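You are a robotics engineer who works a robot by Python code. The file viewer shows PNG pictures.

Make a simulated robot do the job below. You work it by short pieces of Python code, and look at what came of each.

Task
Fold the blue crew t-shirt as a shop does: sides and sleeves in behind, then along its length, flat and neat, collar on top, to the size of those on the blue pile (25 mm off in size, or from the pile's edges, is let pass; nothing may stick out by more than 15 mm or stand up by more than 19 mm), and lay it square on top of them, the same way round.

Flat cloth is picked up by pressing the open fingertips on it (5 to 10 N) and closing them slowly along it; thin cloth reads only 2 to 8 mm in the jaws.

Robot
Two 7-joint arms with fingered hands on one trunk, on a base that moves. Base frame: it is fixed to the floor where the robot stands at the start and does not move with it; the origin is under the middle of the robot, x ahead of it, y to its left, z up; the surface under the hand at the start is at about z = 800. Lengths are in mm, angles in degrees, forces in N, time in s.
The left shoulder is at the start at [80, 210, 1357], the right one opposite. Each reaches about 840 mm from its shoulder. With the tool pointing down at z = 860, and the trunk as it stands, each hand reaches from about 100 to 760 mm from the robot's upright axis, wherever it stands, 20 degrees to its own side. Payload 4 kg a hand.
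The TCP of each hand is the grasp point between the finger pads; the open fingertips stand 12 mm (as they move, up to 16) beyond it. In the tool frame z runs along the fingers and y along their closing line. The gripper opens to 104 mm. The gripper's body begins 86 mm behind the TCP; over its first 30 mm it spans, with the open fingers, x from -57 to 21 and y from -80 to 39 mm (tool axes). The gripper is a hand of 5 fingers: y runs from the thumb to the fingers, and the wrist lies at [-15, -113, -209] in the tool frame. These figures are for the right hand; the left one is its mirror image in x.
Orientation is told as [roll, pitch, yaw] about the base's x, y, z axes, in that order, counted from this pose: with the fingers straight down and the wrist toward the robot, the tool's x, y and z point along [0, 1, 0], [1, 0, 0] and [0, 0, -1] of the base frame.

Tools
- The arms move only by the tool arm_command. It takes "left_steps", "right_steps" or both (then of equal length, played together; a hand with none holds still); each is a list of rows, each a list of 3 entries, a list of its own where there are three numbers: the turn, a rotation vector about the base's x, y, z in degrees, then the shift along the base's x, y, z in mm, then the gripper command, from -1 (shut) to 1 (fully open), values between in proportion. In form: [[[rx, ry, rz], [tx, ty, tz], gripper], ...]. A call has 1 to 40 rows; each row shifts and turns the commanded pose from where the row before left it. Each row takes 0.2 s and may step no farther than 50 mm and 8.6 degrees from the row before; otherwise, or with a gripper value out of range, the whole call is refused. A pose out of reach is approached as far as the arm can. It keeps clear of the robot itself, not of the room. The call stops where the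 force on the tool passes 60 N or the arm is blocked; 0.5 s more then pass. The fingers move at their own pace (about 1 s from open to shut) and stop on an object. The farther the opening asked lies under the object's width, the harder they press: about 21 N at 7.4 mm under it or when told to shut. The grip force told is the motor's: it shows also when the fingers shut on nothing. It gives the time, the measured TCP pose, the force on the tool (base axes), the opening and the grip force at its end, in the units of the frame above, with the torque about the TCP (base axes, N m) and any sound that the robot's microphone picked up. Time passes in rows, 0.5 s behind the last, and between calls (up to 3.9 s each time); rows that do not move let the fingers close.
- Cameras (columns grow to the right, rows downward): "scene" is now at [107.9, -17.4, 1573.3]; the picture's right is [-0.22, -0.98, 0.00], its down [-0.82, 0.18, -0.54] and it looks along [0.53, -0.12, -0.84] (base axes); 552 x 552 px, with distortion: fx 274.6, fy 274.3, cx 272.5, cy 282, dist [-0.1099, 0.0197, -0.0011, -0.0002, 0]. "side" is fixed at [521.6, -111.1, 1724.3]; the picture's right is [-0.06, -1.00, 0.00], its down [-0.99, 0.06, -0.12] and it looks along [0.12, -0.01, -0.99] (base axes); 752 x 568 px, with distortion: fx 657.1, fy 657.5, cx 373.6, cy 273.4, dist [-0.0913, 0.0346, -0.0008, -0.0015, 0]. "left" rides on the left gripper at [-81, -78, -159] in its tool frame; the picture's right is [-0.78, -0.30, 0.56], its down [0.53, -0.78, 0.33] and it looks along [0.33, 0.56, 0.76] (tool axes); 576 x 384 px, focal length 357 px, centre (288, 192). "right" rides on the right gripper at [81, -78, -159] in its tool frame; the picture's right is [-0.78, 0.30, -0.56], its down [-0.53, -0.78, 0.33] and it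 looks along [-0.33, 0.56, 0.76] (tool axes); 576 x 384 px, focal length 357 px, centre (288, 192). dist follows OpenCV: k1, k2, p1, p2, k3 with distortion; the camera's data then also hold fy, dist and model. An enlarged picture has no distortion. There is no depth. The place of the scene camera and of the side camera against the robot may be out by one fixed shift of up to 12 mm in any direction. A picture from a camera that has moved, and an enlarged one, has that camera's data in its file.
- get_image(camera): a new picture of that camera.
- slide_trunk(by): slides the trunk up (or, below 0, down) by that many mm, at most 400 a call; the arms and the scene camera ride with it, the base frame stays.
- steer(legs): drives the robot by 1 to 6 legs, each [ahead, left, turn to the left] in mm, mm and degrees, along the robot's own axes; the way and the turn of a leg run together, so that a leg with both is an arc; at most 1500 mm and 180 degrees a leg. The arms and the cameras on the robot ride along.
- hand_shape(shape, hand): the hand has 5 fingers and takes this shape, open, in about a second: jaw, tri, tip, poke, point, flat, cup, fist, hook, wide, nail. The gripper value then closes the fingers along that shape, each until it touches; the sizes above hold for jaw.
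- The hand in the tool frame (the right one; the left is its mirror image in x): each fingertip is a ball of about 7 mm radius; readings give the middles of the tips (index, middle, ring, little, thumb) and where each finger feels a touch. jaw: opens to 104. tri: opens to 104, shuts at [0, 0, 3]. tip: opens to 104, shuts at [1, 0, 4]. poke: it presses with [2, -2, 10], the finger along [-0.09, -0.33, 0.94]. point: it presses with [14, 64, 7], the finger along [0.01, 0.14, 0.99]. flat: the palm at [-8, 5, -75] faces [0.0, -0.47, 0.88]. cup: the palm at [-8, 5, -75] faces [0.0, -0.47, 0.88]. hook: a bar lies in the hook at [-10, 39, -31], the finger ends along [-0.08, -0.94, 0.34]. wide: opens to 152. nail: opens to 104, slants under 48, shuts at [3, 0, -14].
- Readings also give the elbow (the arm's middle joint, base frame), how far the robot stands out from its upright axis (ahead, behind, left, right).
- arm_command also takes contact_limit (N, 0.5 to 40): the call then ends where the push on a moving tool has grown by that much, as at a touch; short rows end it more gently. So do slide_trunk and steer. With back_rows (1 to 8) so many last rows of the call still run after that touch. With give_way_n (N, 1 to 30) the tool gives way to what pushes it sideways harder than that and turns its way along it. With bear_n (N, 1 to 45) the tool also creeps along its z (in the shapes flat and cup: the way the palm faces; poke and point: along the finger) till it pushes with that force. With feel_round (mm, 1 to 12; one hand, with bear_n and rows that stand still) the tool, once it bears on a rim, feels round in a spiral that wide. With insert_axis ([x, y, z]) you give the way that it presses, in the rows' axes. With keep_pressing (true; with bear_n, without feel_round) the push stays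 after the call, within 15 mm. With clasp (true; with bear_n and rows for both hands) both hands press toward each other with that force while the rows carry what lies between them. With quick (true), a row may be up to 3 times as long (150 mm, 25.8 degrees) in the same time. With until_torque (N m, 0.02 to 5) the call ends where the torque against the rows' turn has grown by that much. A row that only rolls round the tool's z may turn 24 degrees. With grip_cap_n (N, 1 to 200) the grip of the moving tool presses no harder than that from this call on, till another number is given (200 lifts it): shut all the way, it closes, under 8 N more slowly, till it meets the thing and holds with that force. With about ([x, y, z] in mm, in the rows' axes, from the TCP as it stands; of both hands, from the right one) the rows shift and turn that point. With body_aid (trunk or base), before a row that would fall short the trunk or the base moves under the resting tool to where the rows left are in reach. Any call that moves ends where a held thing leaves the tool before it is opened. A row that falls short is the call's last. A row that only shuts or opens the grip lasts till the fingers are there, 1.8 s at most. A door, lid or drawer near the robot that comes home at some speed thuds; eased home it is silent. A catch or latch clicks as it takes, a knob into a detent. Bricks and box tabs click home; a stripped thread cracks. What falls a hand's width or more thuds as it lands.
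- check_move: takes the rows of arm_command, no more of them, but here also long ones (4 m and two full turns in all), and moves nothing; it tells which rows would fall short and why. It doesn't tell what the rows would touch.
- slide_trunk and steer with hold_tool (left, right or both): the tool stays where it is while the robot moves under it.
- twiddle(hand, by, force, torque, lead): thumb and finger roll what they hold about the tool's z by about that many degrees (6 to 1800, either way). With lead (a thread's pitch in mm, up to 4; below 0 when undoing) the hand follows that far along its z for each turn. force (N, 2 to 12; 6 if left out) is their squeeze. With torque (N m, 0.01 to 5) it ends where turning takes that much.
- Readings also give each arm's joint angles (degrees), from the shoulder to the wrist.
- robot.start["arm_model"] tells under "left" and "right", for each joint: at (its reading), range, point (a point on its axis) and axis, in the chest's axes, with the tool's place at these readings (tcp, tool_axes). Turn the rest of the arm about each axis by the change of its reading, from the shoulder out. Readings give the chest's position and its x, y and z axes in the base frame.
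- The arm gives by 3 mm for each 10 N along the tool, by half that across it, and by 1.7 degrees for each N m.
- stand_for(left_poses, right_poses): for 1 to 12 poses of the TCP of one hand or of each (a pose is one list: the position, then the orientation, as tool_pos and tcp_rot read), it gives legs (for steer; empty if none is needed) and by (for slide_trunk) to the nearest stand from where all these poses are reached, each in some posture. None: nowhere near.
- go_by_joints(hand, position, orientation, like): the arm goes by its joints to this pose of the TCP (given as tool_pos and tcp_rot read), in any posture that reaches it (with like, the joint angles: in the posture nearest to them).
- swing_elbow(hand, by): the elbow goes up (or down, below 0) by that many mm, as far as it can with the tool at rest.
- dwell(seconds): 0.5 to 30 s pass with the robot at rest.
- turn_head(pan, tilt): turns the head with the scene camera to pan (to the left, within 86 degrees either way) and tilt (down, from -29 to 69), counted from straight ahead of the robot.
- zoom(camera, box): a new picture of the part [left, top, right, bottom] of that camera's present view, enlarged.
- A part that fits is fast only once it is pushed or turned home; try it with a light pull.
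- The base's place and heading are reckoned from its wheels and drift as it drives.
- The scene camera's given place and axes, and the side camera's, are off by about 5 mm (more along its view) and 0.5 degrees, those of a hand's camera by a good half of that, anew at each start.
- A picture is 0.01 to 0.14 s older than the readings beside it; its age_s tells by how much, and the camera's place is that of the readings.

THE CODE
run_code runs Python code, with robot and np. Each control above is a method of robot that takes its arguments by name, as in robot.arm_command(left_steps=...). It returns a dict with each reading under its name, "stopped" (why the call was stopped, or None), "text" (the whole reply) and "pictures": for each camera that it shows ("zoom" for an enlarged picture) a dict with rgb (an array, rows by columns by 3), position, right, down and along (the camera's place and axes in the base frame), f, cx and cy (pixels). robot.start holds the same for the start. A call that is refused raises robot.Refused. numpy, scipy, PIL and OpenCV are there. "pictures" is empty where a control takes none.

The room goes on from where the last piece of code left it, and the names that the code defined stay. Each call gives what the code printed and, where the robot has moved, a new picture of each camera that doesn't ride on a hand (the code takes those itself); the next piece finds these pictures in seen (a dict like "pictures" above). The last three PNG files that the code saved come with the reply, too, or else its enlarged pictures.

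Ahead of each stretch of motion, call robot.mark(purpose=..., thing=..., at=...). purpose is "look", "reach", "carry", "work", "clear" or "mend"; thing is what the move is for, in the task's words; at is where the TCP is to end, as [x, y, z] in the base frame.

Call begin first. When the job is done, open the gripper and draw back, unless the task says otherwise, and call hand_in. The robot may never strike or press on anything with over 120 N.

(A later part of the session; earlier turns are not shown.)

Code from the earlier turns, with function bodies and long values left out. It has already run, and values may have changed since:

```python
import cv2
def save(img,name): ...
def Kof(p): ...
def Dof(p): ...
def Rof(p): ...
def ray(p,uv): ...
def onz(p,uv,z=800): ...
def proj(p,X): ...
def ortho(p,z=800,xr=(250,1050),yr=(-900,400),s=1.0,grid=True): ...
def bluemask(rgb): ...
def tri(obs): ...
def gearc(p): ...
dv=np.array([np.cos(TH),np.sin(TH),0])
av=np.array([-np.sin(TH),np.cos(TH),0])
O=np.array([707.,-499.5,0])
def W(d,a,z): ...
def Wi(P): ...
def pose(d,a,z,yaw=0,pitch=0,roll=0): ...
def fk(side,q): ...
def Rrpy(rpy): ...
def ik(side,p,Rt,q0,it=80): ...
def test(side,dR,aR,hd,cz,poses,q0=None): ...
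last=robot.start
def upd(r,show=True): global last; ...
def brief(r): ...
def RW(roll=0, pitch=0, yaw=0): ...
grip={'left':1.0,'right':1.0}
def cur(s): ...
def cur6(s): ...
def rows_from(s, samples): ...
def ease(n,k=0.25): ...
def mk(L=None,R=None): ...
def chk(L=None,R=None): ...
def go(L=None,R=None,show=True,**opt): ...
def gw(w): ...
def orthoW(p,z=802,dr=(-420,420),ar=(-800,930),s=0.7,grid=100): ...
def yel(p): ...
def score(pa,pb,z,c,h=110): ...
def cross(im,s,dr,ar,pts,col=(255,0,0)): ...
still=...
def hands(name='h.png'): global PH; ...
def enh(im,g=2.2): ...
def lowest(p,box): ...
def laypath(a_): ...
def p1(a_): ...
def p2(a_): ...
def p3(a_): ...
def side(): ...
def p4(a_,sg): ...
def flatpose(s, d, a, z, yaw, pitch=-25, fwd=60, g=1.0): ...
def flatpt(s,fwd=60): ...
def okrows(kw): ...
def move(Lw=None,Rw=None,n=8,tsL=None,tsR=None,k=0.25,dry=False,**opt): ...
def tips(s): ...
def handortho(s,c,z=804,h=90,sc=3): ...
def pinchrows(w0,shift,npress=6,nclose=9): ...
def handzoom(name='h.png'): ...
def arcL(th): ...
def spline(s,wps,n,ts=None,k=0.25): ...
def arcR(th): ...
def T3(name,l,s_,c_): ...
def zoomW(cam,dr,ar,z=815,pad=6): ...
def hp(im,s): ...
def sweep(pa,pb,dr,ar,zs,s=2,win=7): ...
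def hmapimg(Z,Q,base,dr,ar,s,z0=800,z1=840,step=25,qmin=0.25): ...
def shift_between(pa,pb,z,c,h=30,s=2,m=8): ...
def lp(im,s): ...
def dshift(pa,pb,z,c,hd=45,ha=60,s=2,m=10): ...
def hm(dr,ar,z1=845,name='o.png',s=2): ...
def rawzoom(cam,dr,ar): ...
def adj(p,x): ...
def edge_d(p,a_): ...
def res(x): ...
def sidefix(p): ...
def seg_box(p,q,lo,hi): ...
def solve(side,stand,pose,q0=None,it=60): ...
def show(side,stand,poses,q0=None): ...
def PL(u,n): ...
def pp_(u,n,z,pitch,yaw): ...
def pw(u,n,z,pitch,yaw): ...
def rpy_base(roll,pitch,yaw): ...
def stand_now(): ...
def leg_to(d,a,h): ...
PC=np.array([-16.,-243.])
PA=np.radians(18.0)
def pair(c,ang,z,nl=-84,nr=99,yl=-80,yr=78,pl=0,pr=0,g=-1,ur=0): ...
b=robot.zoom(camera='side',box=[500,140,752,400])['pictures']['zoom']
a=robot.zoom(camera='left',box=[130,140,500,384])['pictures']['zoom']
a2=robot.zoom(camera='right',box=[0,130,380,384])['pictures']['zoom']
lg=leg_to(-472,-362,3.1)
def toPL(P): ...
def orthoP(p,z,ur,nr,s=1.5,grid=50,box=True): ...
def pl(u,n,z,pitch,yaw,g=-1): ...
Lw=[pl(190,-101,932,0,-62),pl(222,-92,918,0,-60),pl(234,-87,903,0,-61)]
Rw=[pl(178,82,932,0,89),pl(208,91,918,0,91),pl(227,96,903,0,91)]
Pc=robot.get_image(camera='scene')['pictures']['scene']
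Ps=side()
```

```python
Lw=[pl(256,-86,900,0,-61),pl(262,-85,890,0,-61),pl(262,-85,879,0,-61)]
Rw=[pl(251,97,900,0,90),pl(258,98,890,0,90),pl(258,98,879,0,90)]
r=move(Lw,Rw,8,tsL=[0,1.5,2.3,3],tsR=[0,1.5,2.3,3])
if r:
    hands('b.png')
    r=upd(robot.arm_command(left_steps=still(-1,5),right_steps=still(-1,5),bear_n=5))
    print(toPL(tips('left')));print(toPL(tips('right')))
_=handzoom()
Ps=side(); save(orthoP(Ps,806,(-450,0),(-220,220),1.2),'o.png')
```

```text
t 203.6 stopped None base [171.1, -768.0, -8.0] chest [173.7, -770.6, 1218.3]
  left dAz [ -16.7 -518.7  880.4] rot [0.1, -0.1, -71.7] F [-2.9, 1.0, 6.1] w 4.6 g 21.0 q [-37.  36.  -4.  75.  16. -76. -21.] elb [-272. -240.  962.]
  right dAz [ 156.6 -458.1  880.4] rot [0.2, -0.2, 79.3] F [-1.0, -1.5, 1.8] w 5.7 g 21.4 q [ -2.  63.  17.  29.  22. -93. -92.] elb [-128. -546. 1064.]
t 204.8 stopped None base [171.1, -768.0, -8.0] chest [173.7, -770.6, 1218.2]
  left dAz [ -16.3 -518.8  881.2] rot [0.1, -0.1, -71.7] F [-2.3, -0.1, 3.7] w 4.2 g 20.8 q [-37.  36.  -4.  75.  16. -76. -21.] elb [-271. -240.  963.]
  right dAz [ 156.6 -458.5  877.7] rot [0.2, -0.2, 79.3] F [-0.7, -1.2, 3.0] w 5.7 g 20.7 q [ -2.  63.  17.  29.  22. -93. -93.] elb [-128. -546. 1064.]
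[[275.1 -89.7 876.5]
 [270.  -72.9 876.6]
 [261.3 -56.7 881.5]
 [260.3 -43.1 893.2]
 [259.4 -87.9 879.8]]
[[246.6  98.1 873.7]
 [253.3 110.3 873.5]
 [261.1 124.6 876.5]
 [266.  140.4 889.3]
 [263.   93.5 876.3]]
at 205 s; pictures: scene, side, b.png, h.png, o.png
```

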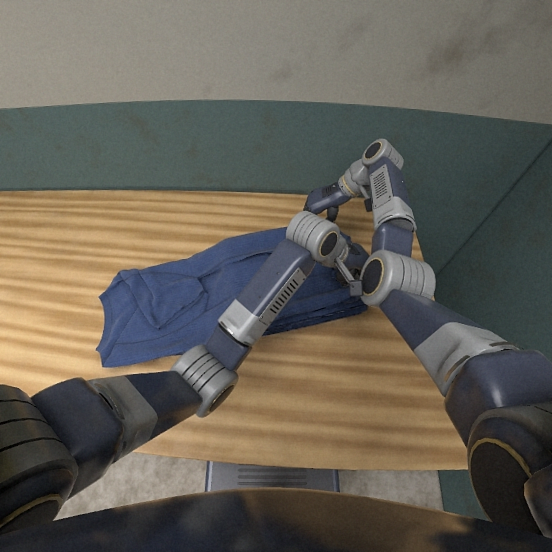

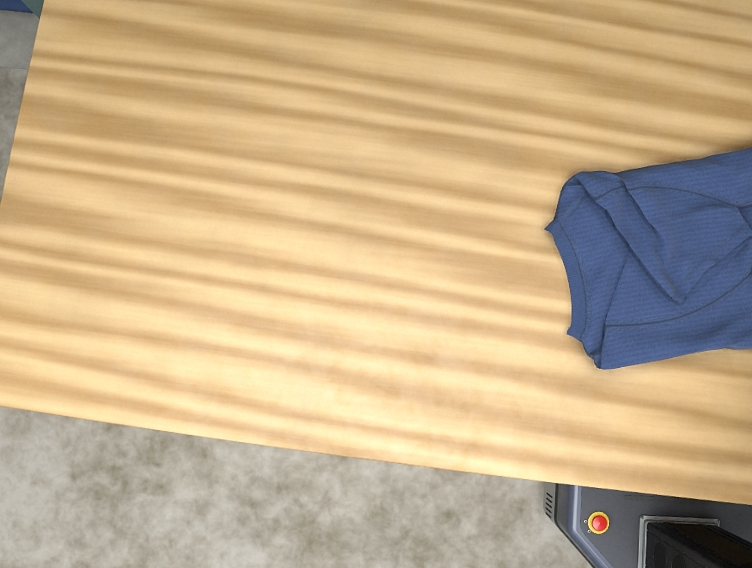

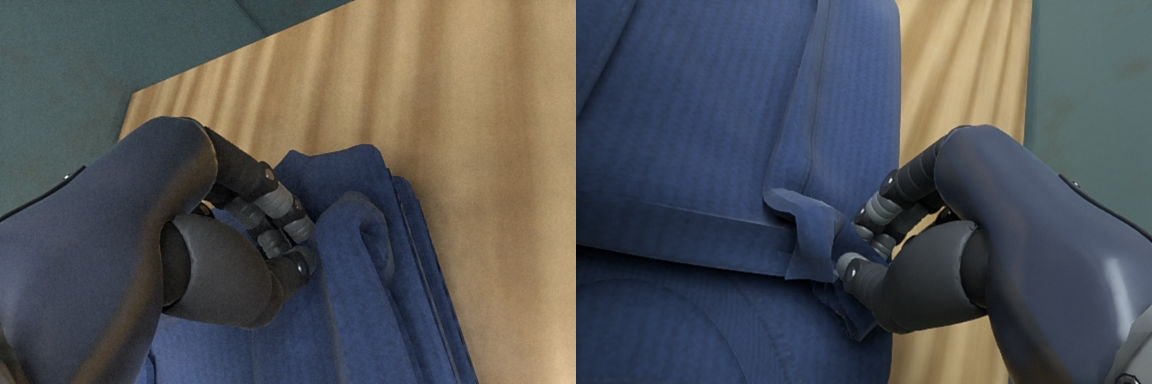

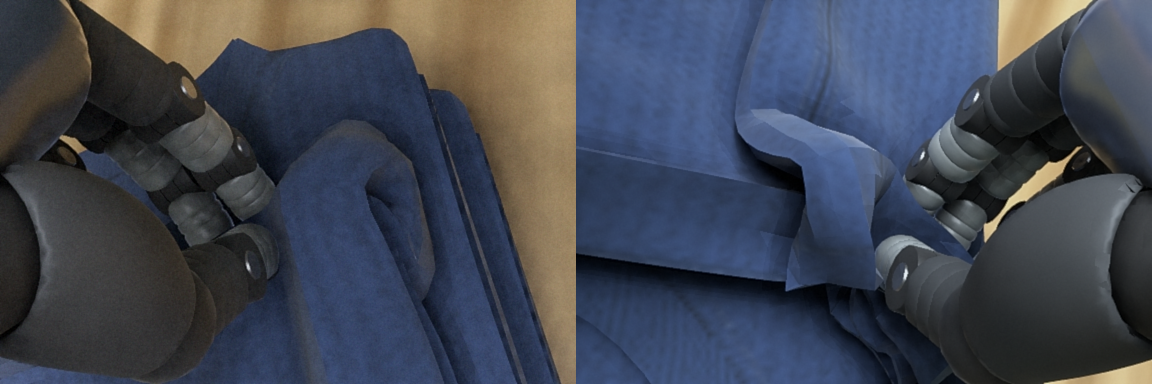

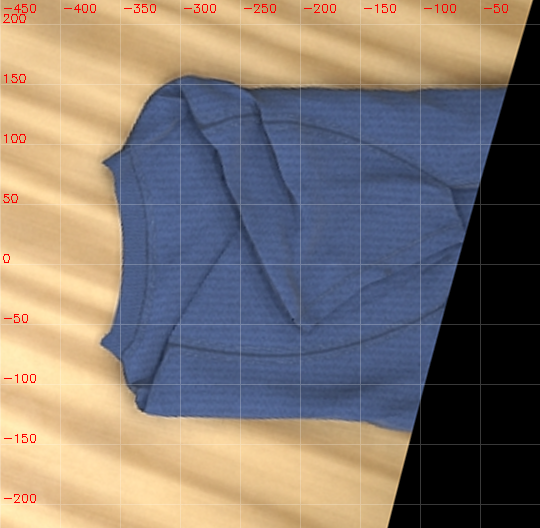

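```python
def br(im,g=1.7): return np.clip(255*(im/255.)**0.75*1.15,0,255).astype(np.uint8)
a=robot.zoom(camera='left',box=[250,130,460,310])['pictures']['zoom']
b=robot.zoom(camera='right',box=[150,170,360,370])['pictures']['zoom']
save(cv2.resize(np.hstack([br(a['rgb']),br(b['rgb'])]),None,fx=1.3,fy=1.3,interpolation=cv2.INTER_CUBIC),'h.png')
c=robot.zoom(camera='scene',box=[290,210,400,320])['pictures']['zoom']; save(br(c['rgb']),'a.png')
print(last['text'])
```

```text
time_s: 204.8
left_tool_pos: [594.7, -1006.3, 881.2]
left_tcp_rot: [0.1, -0.1, -71.7]
left_force: [-2.3, -0.1, 3.7]
left_mean force: [-2.13, 1.22, 5.37]
left_ft_torque: [-0.11, -0.4, 0.18]
left_width: 4.2
left_grasp_force: 20.8
left_shape: jaw
left_fingertips: [[-6.6, 11.8, 4.7], [10.9, 10.0, 4.6], [28.4, 4.5, -0.2], [42.0, 6.2, -11.9], [-1.8, -3.3, 1.4]]
left_joint angles: [-36.9, 36.1, -4.5, 75.2, 16.3, -76.5, -21.2]
left_elbow: [396.0, -685.0, 963.0]
right_tool_pos: [775.7, -979.1, 877.7]
right_tcp_rot: [0.2, -0.2, 79.3]
right_force: [-0.7, -1.2, 3.0]
right_mean force: [-0.66, -1.22, 2.53]
right_ft_torque: [0.01, -0.29, -0.08]
right_width: 5.7
right_grasp_force: 20.7
right_shape: jaw
right_fingertips: [[3.0, 11.3, 4.0], [-10.6, 8.7, 4.2], [-26.6, 5.7, 1.1], [-43.1, 5.9, -11.7], [2.4, -5.7, 1.4]]
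right_joint angles: [-1.5, 63.0, 17.4, 28.8, 21.7, -93.0, -92.8]
right_elbow: [480.0, -1012.0, 1064.0]
left joints allow a turn about the tool's z of: [80.0, -30.0]
right joints allow a turn about the tool's z of: [60.0, -10.0]
trunk travel left (down, up): [-592.0, 248.0]
robot x, y, heading: [171.1, -768.0, -8.0]
stands out: [690.0, 270.0, 300.0, 290.0]
chest position: [173.7, -770.6, 1218.2]
chest axes: [[0.9903, -0.139, -0.0012], [0.139, 0.9903, 0.0003], [0.0011, -0.0004, 1.0]]
head pan, tilt: [0.0, 58.0]
at 205 s; pictures: h.png, a.png
```

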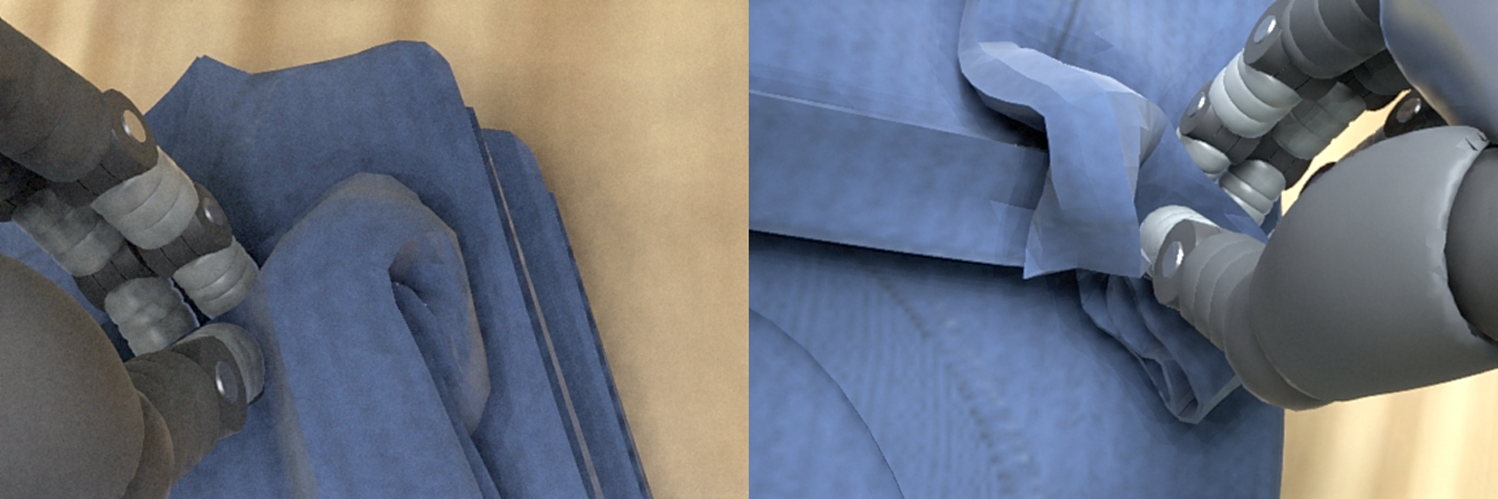

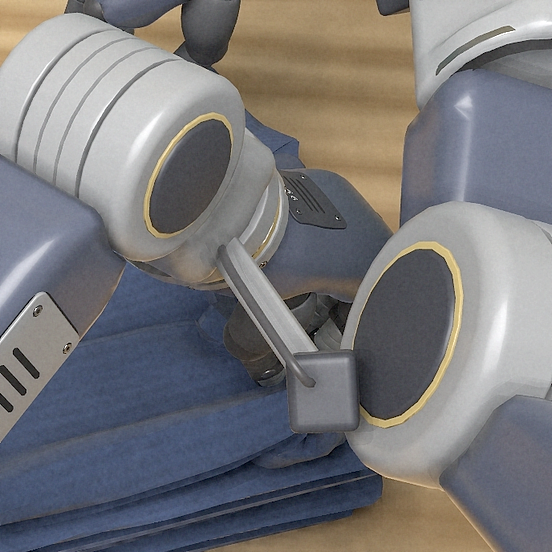

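```python
robot.mark(purpose='mend',thing='blue crew t-shirt, near hem corner that curled under',at=W(*PL(262,-85),876).tolist())
r=move([pl(264,-85,905,-12,-61),pl(268,-85,922,-35,-61)],None,8)
a=robot.zoom(camera='left',box=[250,130,460,310])['pictures']['zoom']
c=robot.zoom(camera='scene',box=[290,210,400,320])['pictures']['zoom']
save(np.hstack([br(c['rgb']),np.pad(br(a['rgb']),((0,168),(0,0),(0,0)))]),'a.png')
```

```text
t 206.7 stopped None base [171.1, -768.0, -8.0] chest [173.7, -770.5, 1218.2]
  left dAz [ -14.  -523.1  921.5] rot [-0.3, -34.9, -71.6] F [-3.3, 3.2, 0.8] w 4.2 g 21.1 q [-33.  17.  -0.  90.  42. -46. -43.] elb [-348. -185.  924.]
  right dAz [ 156.7 -458.1  877.3] rot [0.2, -0.2, 79.2] F [-1.1, -1.3, 3.4] w 5.7 g 20.9 q [ -2.  63.  17.  29.  22. -93. -93.] elb [-128. -546. 1064.]
at 207 s; pictures: scene, side, a.png
```

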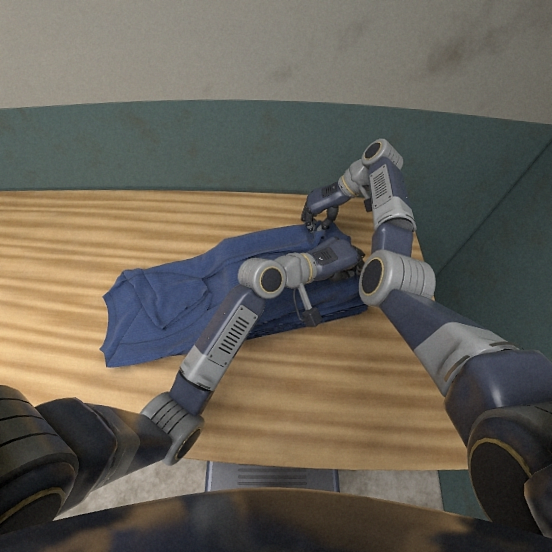

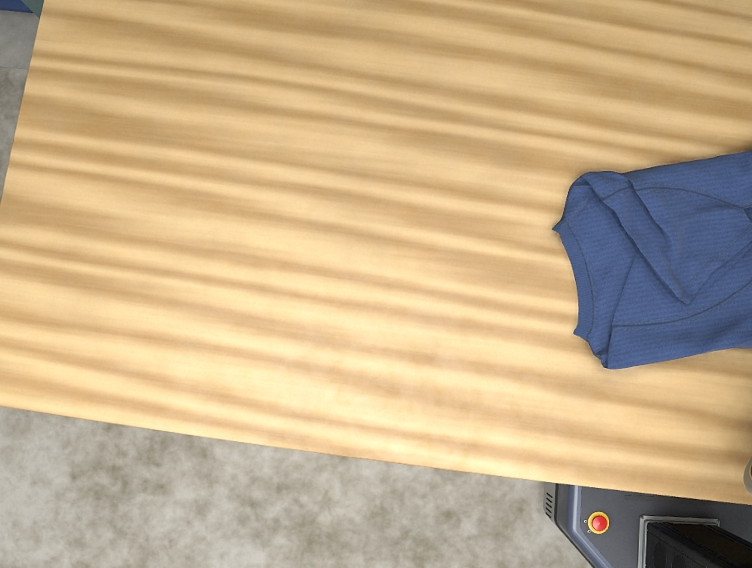

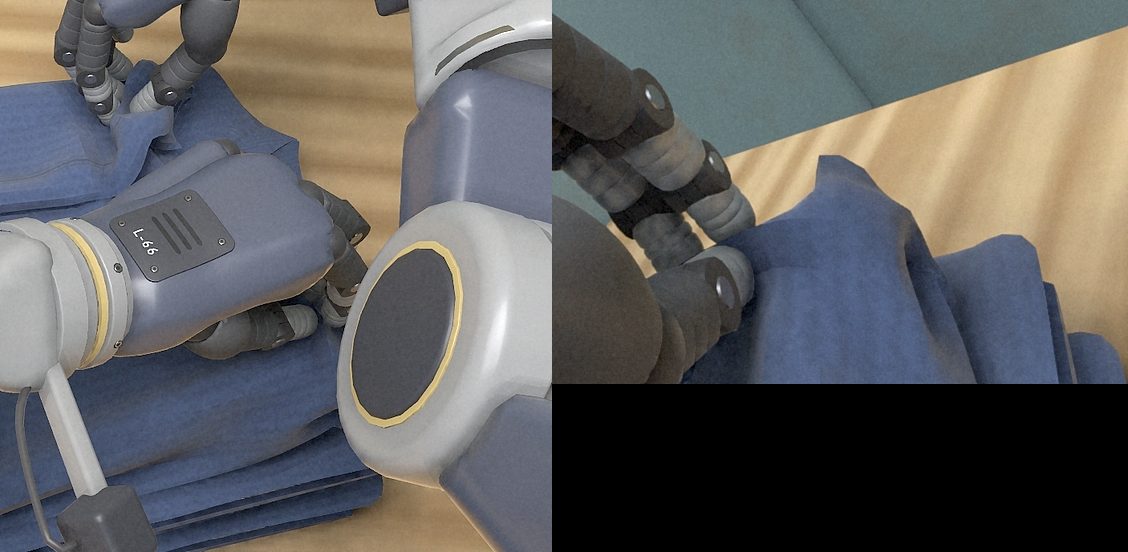

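```python
r=move([pl(266,-85,903,-35,-61),pl(256,-85,888,-33,-61),pl(250,-85,879,-30,-61)],None,8)
a=robot.zoom(camera='left',box=[250,130,460,310])['pictures']['zoom']
c=robot.zoom(camera='scene',box=[290,210,400,320])['pictures']['zoom']
save(np.hstack([br(c['rgb']),np.pad(br(a['rgb']),((0,168),(0,0),(0,0)))]),'a.png')
hands()
```

```text
t 208.8 stopped None base [171.1, -768.0, -8.0] chest [173.6, -770.6, 1218.2]
  left dAz [ -20.  -507.5  879. ] rot [0.0, -29.9, -71.8] F [-2.6, 1.2, 2.8] w 4.2 g 21.0 q [-32.  14.  -1.  88.  41. -46. -44.] elb [-357. -178.  922.]
  right dAz [ 156.7 -458.1  877.3] rot [0.2, -0.2, 79.2] F [-1.0, -0.9, 3.0] w 5.7 g 20.8 q [ -2.  63.  17.  29.  22. -93. -93.] elb [-128. -546. 1064.]
at 209 s; pictures: scene, side, a.png, h.png
```

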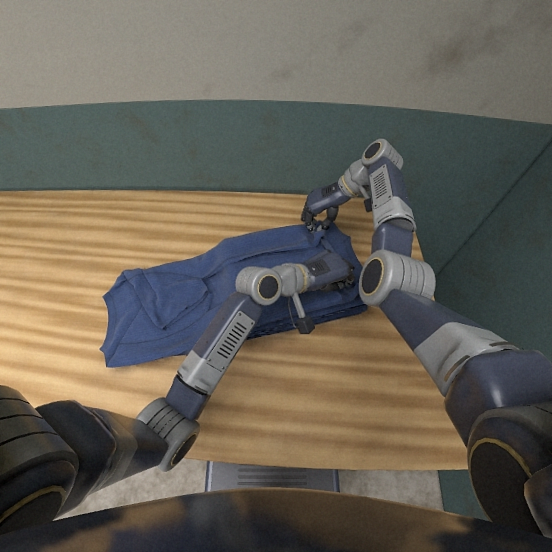

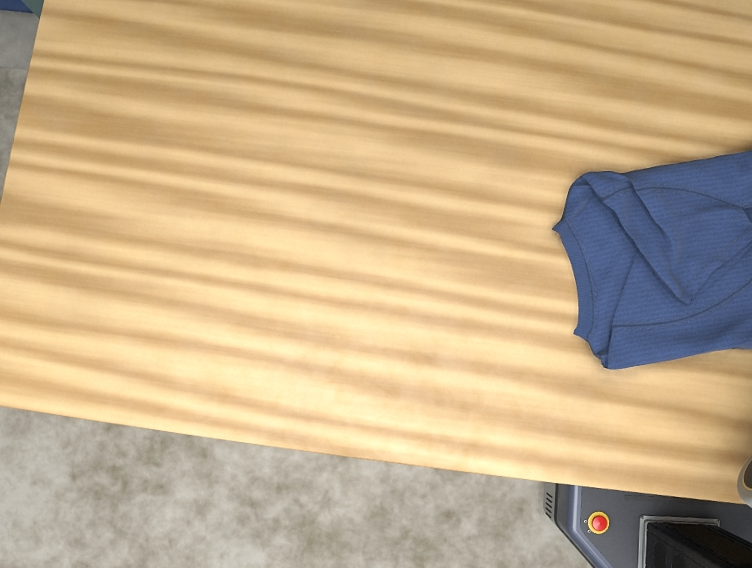

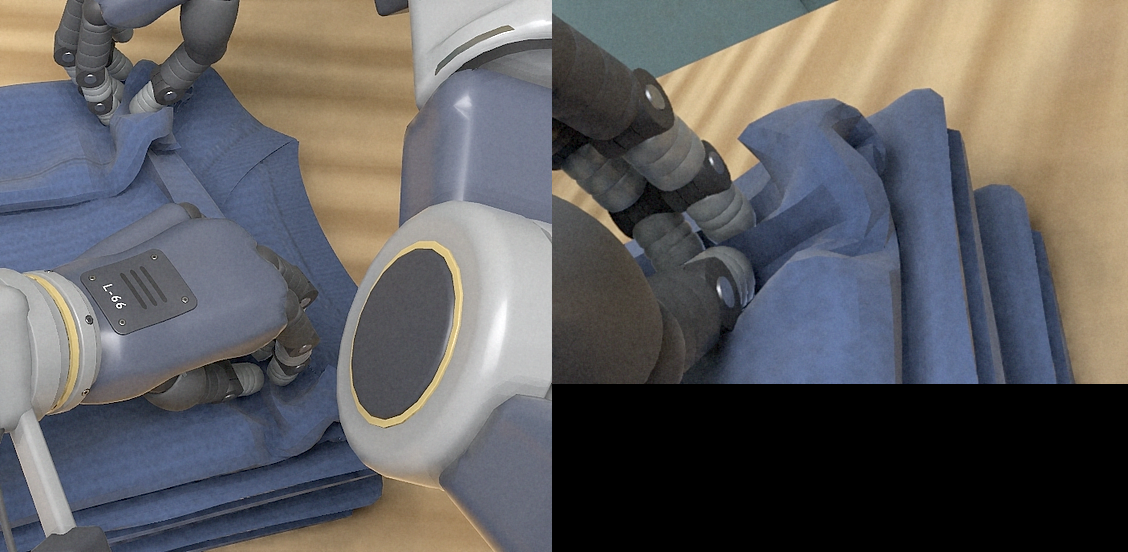

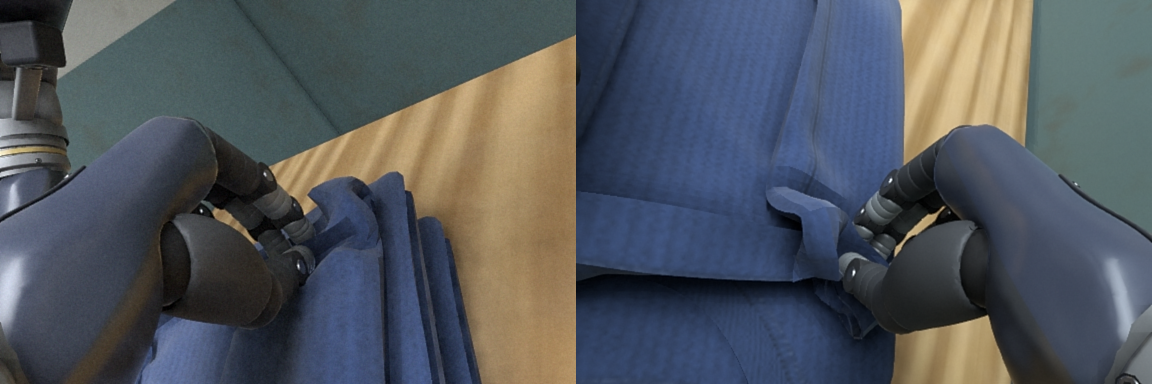

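```python
robot.mark(purpose='work',thing='blue crew t-shirt, spread the hem flat on the pile',at=W(*PL(280,-85),876).tolist())
r=move([pl(258,-85,879,-16,-63),pl(264,-85,876,-2,-65)],[pl(259,98,877,0,91),pl(261,98,876,0,92)],7)
ws=np.linspace(8,46,8)
Ls=np.array([pl(264+(w_-5)/2,-85,875,0,-65,gw(w_)) for w_ in ws]+[pl(285,-85,882,0,-65,gw(46)),pl(284,-85,897,0,-64,gw(46)),pl(280,-86,917,0,-63,gw(46)),pl(272,-88,936,0,-62,gw(46)),pl(266,-90,945,0,-61,gw(46))])
Rs=np.array([pl(261+(w_-5)/2,98-0.27*(w_-5)/2,875,0,92,gw(w_)) for w_ in ws]+[pl(282,92,882,0,92,gw(46)),pl(281,92,897,0,91,gw(46)),pl(277,93,917,0,90,gw(46)),pl(269,95,936,0,89,gw(46)),pl(263,97,945,0,89,gw(46))])
t=robot.check_move(**mk(Ls,Rs))['text']; print(t[:300])
if t.startswith('every'): r=go(Ls,Rs)
hands()
_=handzoom('b.png')
```

```text
t 210.8 stopped None base [171.1, -768.0, -8.0] chest [173.5, -770.3, 1218.2]
  left dAz [ -15.2 -520.4  877. ] rot [0.2, -2.0, -75.7] F [-2.4, 2.3, 5.2] w 4.2 g 21.3 q [-35.  36.  -5.  74.  20. -74. -26.] elb [-271. -235.  961.]
  right dAz [ 157.2 -459.9  876.8] rot [-0.2, -0.1, 81.0] F [-0.6, 2.1, 4.1] w 5.7 g 21.2 q [ -1.  64.  17.  27.  22. -93. -95.] elb [-125. -548. 1068.]
every row is in reach
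left fingertips at the last pose, as now bent (base frame): [[589.0, -1023.0, 939.0], [604.0, -1016.0, 940.0], [619.0, -1005.0, 944.0], [632.0, -1003.0, 956.0], [589.0, -1008.0, 943.0]]
right fingertips at the last pose, as now bent (base frame): [[774.0, -973.0, 939.0], [789.0
t 213.7 stopped None base [171.1, -768.0, -8.0] chest [174.1, -770.6, 1218.2]
  left dAz [ -19.  -524.2  944.1] rot [0.0, -0.2, -71.6] F [-1.7, 0.6, 1.3] w 47.5 g 0.0 q [-36.  42.  -6.  79.  17. -85. -17.] elb [-249. -253.  981.]
  right dAz [ 158.1 -464.6  943.1] rot [0.0, 0.2, 78.8] F [-0.9, 0.2, 0.9] w 46.6 g 0.2 q [  -2.   66.   17.   36.   22. -101.  -88.] elb [-120. -544. 1079.]
at 214 s; pictures: scene, side, h.png, b.png
```

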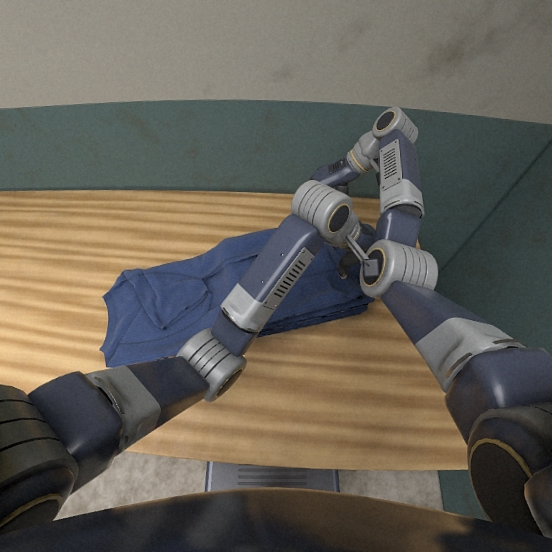

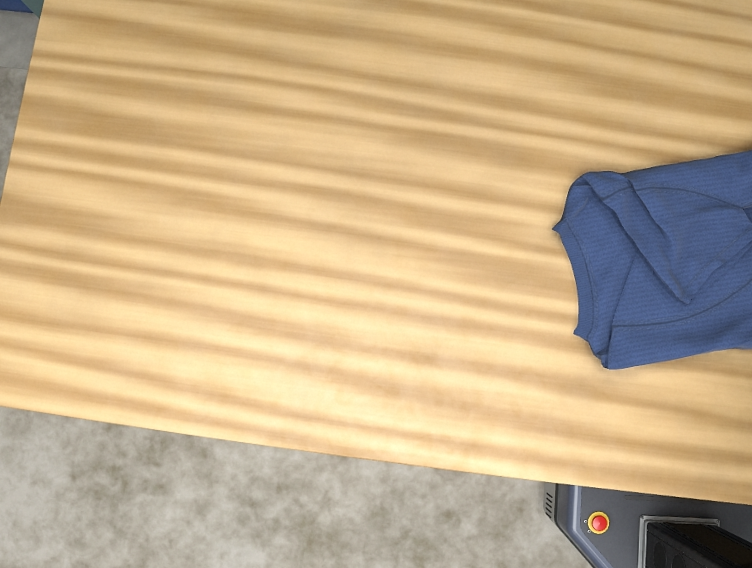

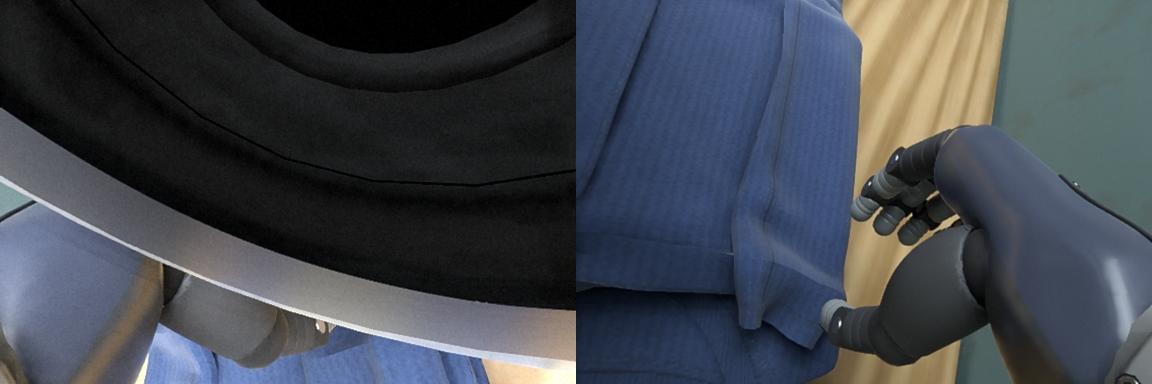

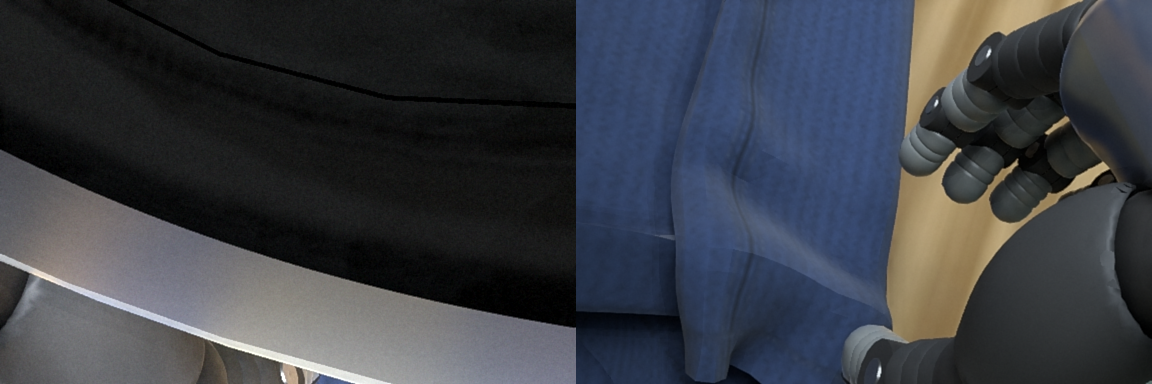

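```python
robot.mark(purpose='reach',thing='blue crew t-shirt, near shoulder',at=W(*PL(-320,-90),815).tolist())
r=move([pl(150,-100,955,0,-55,gw(40)),pl(-110,-70,945,0,-45,gw(40))],None,14)
hands()
c=robot.zoom(camera='scene',box=[205,185,395,375])['pictures']['zoom']; save(br(c['rgb']),'a.png')
save(br(np.hstack([orthoP(c,866,(-80,400),(-200,200),1.5),orthoP(PH['right'],866,(-80,400),(-200,200),1.5)])),'o.png')
```

```text
t 216.8 stopped None base [171.1, -768.0, -8.0] chest [173.9, -770.2, 1218.1]
  left dAz [-117.1 -158.9  944.5] rot [0.0, -0.1, -55.7] F [-1.8, -0.6, 1.7] w 40.9 g 0.0 q [  15.   12.    4.  125.   37. -115.  -44.] elb [-364. -141.  919.]
  right dAz [ 157.9 -464.5  942.9] rot [0.0, 0.2, 78.8] F [-0.9, 0.0, 1.6] w 46.6 g 0.1 q [  -2.   66.   17.   35.   22. -101.  -88.] elb [-120. -545. 1079.]
at 217 s; pictures: scene, side, h.png, a.png, o.png
```

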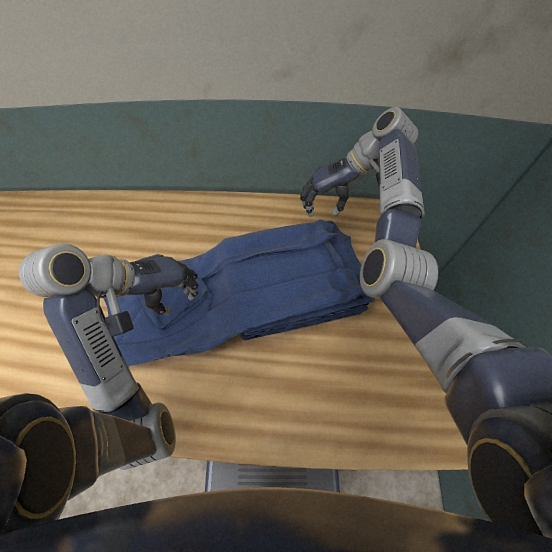

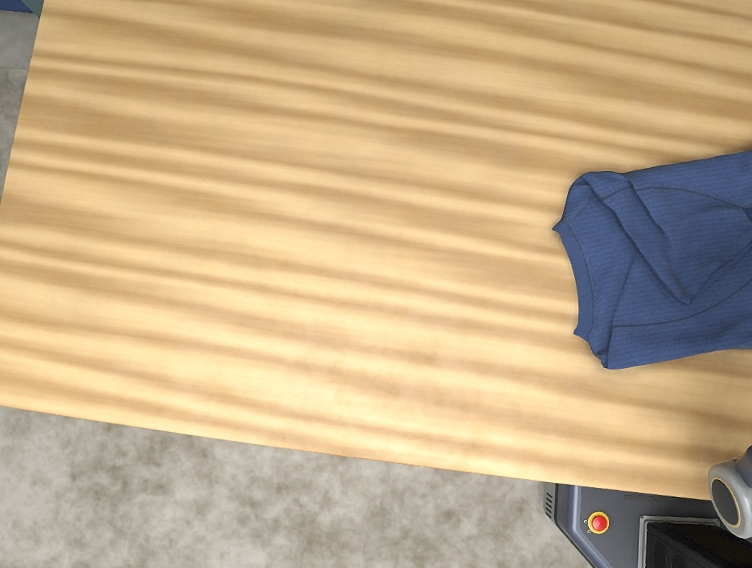

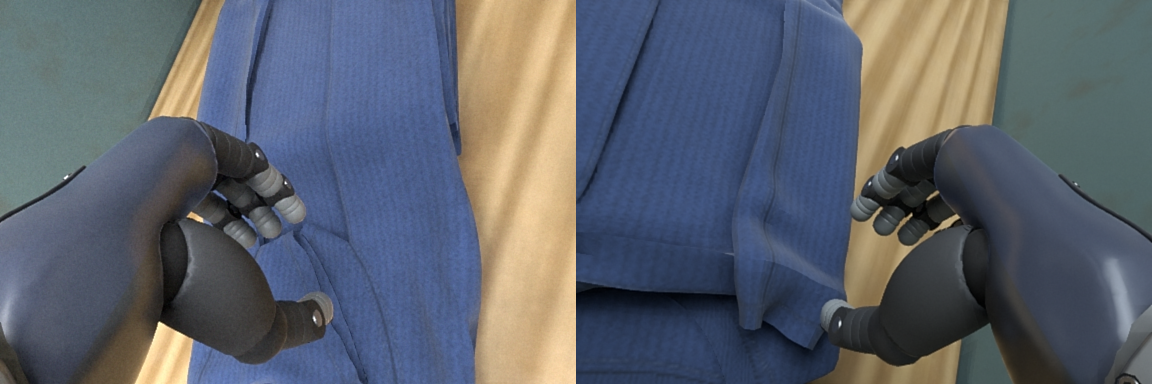

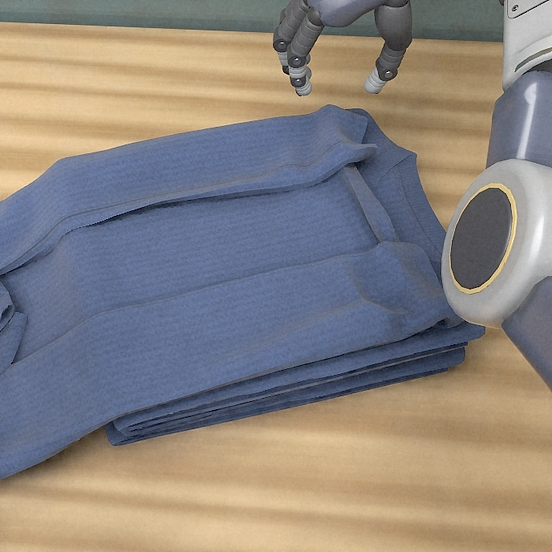

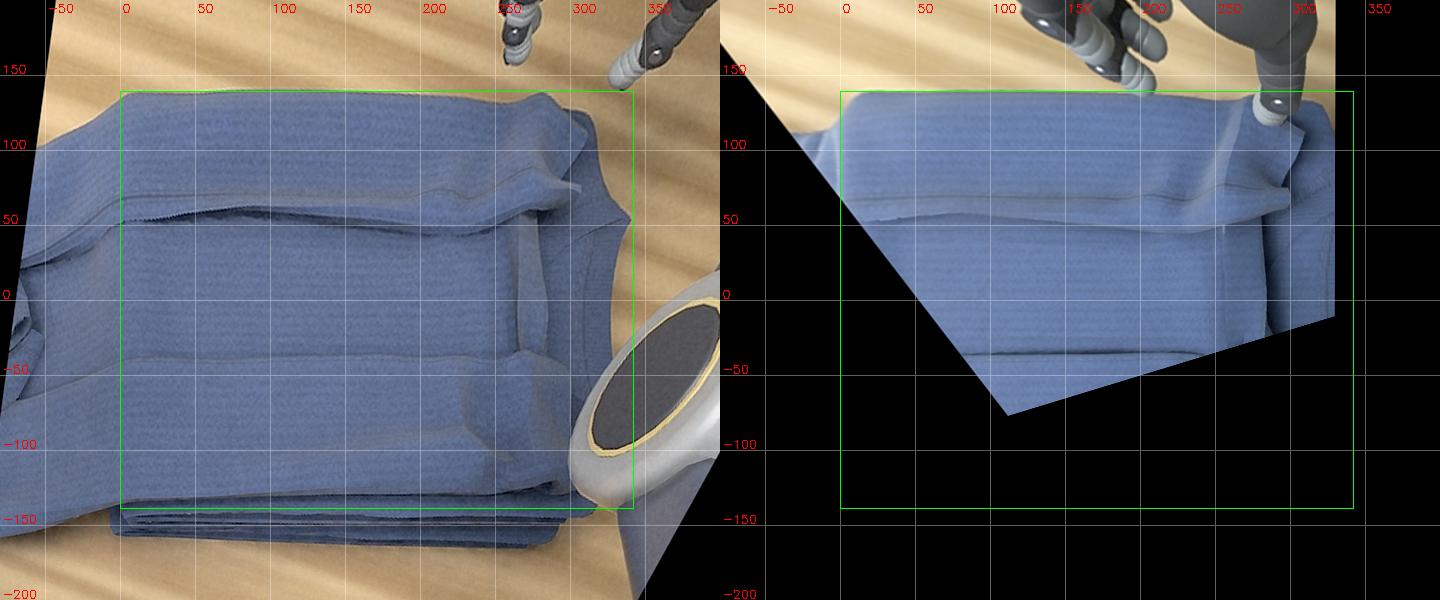

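```python
rz=robot.zoom(camera='right',box=[0,190,290,384])['pictures']['zoom']
c2=robot.zoom(camera='scene',box=[295,212,385,312])['pictures']['zoom']
save(np.hstack([cv2.resize(br(enh(rz['rgb'],1.5)),(828,552),interpolation=cv2.INTER_CUBIC),br(enh(c2['rgb'],1.5))]),'a.png')
def sweepP(pa,pb,ur,nr,zs,s=2,win=5):
    sc=[]
    for z in zs:
        A=np.clip(hp(orthoP(pa,z,ur,nr,s,0),s),-0.06,0.06);B=np.clip(hp(orthoP(pb,z,ur,nr,s,0),s),-0.06,0.06)
        G=lambda x:cv2.GaussianBlur(x,(0,0),win*s)
        sc.append(G(A*B)/np.sqrt(G(A*A)*G(B*B)+1e-12))
    sc=np.array(sc); return np.array(zs)[sc.argmax(0)],sc.max(0)
def shiftP(pa,pb,z,c,h=22,s=2,m=10):
    A=hp(orthoP(pa,z,(c[0]-h-m,c[0]+h+m),(c[1]-h-m,c[1]+h+m),s,0),s);B=hp(orthoP(pb,z,(c[0]-h,c[0]+h),(c[1]-h,c[1]+h),s,0),s)
    res=cv2.matchTemplate(A,B,cv2.TM_CCOEFF_NORMED);_,q,_,l=cv2.minMaxLoc(res)
    return round(q,2),(l[0]/s-m),-(l[1]/s-m)
rf=robot.zoom(camera='right',box=[0,0,576,384])['pictures']['zoom']
for c_ in [(100,10),(150,10),(200,10),(200,100),(120,100)]: print(c_,[shiftP(c,rf,z,c_) for z in (860,864,868,872)])
```

```text
(100, 10) [(0.82, -1.0, 0.5), (0.81, -5.5, -2.0), (0.78, -9.5, -4.5), (0.54, 7.5, -7.0)]
(150, 10) [(0.83, -1.0, -0.0), (0.83, -5.0, -2.5), (0.81, -9.0, -4.5), (0.58, 4.5, -7.0)]
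(200, 10) [(0.66, -0.5, 0.5), (0.64, -3.5, -2.0), (0.63, -7.0, -4.5), (0.57, -10.0, -7.0)]
(200, 100) [(0.51, 5.0, 2.0), (0.46, 1.5, 0.5), (0.43, -1.0, -1.0), (0.38, -10.0, -9.5)]
(120, 100) [(0.4, -7.0, -4.0), (0.39, -0.5, -5.5), (0.39, 10.0, -7.5), (0.35, 10.0, -9.0)]
at 217 s; pictures: a.png
```

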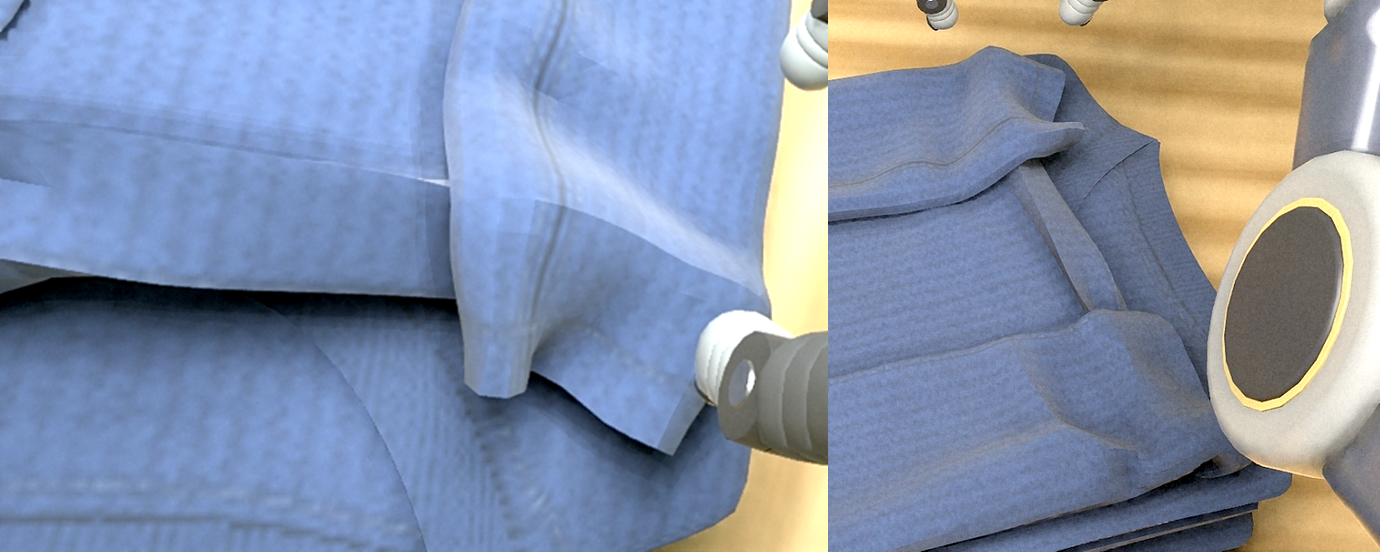

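```python
def hmP(pa,pb,ur,nr,z0=855,z1=900,s=2,win=4,qmin=0.3):
    Z,Q=sweepP(pa,pb,ur,nr,np.arange(z0-4,z1+10,1.0),s,win)
    im=hmapimg(Z,Q,br(orthoP(pa,z0+15,ur,nr,s,0)),None,None,s,z0,z1,20,qmin)
    for x in range(int(np.ceil(ur[0]/50))*50,ur[1],50): cv2.putText(im,str(x),(int((x-ur[0])*s),10),0,0.4,(0,0,0),1)
    for y in range(int(np.ceil(nr[0]/50))*50,nr[1],50): cv2.putText(im,str(y),(0,int((nr[1]-y)*s)),0,0.4,(0,0,0),1)
    return im
lf=robot.zoom(camera='left',box=[150,0,530,253])['pictures']['zoom']
save(np.hstack([hmP(c,rf,(40,360),(-160,160)),hmP(c,lf,(-120,200),(-160,160))]),'o.png')
print('far corner',toPL(Wi(tri([(rz,(665*576/828,453*384/552)),(c2,(1063-828,70))]))))
print('flap tip',toPL(Wi(tri([(rz,(500*576/828,398*384/552)),(c2,(1083-828,126))]))))
print('far ridge',toPL(Wi(tri([(rz,(762*576/828,282*384/552)),(c2,(990-828,46))]))))
```

```text
far corner [[309.7 108.6 870.1]]
flap tip [[301.2  65.9 876.5]]
far ridge [[271.6 121.7 885.7]]
at 217 s; pictures: o.png
```

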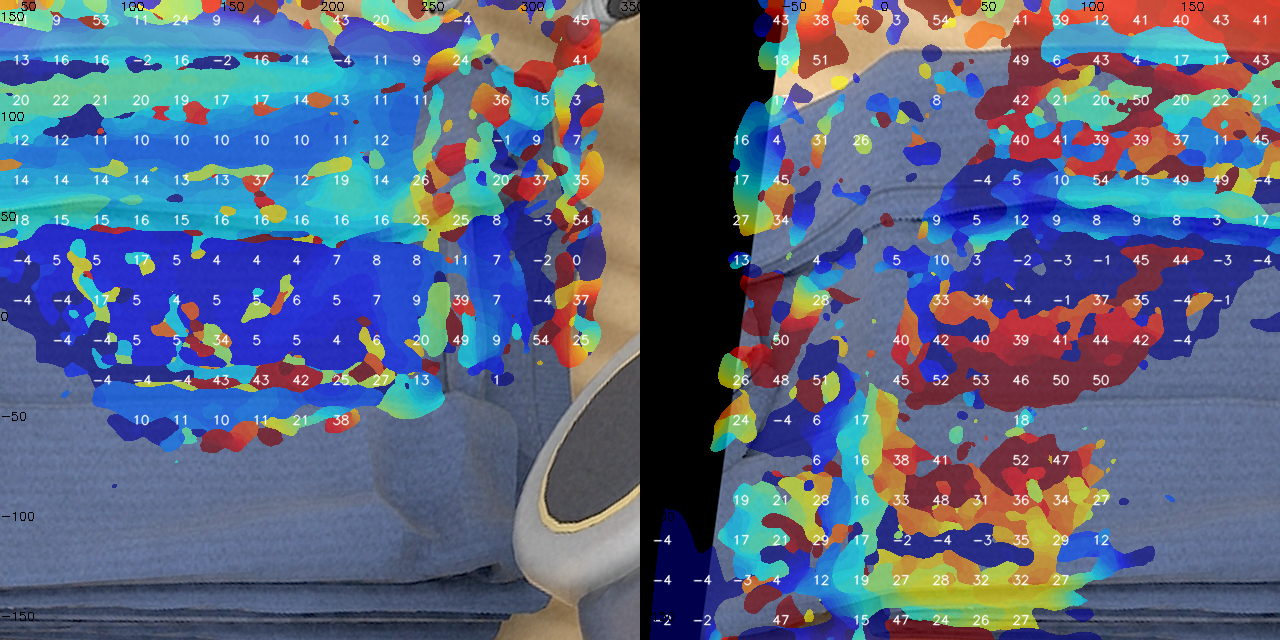

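```python
def fp(s,u,n,z,yaw,pitch=-26,fwd=60): return flatpose(s,*PL(u,n),z,yaw,pitch,fwd)
def fpt(s): return toPL(flatpt(s)[None])[0]
robot.mark(purpose='work',thing='blue crew t-shirt, press the hem corners flat',at=W(*fp('right',290,85,862,22)[:3]).tolist())
r=upd(robot.hand_shape(shape='flat',hand='right'),False); grip['right']=1.0
print(fpt('right'))
Rw=[fp('right',255,88,945,50,-14),fp('right',266,85,905,26,-25),fp('right',272,85,886,22),fp('right',287,85,868,22),fp('right',289,85,863,22)]
r=move(None,Rw,14,tsR=[0,2,4,4.7,5.6,6])
if r:
    r=upd(robot.arm_command(right_steps=still(1,20),bear_n=14)); print(fpt('right'))
    Rw=[fp('right',289,82,892,22),fp('right',277,0,912,22),fp('right',268,-78,902,22),fp('right',270,-82,886,22),fp('right',285,-82,868,22),fp('right',287,-82,864,22)]
    r=move(None,Rw,15,tsR=[0,1,2.4,3.8,4.4,5.3,5.6])
if r:
    r=upd(robot.arm_command(right_steps=still(1,20),bear_n=14)); print(fpt('right'))
c=robot.zoom(camera='scene',box=[205,185,395,375])['pictures']['zoom']; save(br(c['rgb']),'a.png')
```

```text
[214.3 118.7 982.4]
t 222.0 stopped None base [171.1, -768.0, -8.0] chest [173.1, -769.8, 1218.1]
  left dAz [-117.4 -159.   944.2] rot [0.1, 0.0, -55.7] F [-3.0, -0.9, 1.4] w 40.9 g 0.0 q [  14.   12.    4.  125.   36. -115.  -44.] elb [-364. -141.  919.]
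  right dAz [ 123.5 -497.9  806.2] rot [0.0, -26.3, 11.2] F [-0.4, 0.8, 4.0] w 96.0 g 0.0 q [-25.  12.  37.  80.  38. -40. -52.] elb [-348. -538.  921.]
t 226.6 stopped None base [171.1, -768.0, -8.0] chest [172.3, -769.4, 1218.1]
  left dAz [-118.1 -158.8  944.5] rot [0.1, -0.1, -55.7] F [-2.1, 0.6, 1.3] w 40.9 g 0.1 q [  14.   12.    4.  125.   36. -115.  -44.] elb [-364. -141.  919.]
  right dAz [ 124.  -497.3  804.2] rot [0.5, -26.9, 10.9] F [0.0, 0.3, 13.6] w 96.0 g 0.1 q [-25.  12.  37.  80.  39. -39. -53.] elb [-348. -538.  921.]
[288.4  85.2 864. ]
t 230.2 stopped None base [171.1, -767.9, -8.0] chest [172.2, -768.9, 1218.0]
  left dAz [-118.4 -158.3  944.3] rot [0.1, -0.1, -55.6] F [-2.3, 0.7, 1.5] w 40.9 g 0.2 q [  14.   12.    4.  125.   36. -115.  -44.] elb [-364. -141.  919.]
  right dAz [ -36.4 -546.2  803.5] rot [-0.4, -26.2, 11.7] F [0.0, 6.4, 12.3] w 0.0 g 0.0 q [-34. -26.  36. 105.  56. -28. -47.] elb [-510. -649.  955.]
t 234.8 stopped None base [171.1, -768.0, -8.0] chest [172.1, -769.2, 1217.9]
  left dAz [-118.3 -158.7  944.5] rot [0.1, -0.1, -55.7] F [-1.5, 0.8, 1.5] w 40.9 g 0.1 q [  14.   12.    4.  125.   36. -115.  -44.] elb [-363. -140.  919.]
  right dAz [ -36.  -546.8  804.5] rot [-0.2, -26.5, 11.5] F [-0.8, 4.6, 13.6] w 0.0 g 0.0 q [-34. -26.  36. 105.  57. -28. -48.] elb [-510. -650.  955.]
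[285.1 -81.9 864.2]
at 235 s; pictures: scene, side, a.png
```

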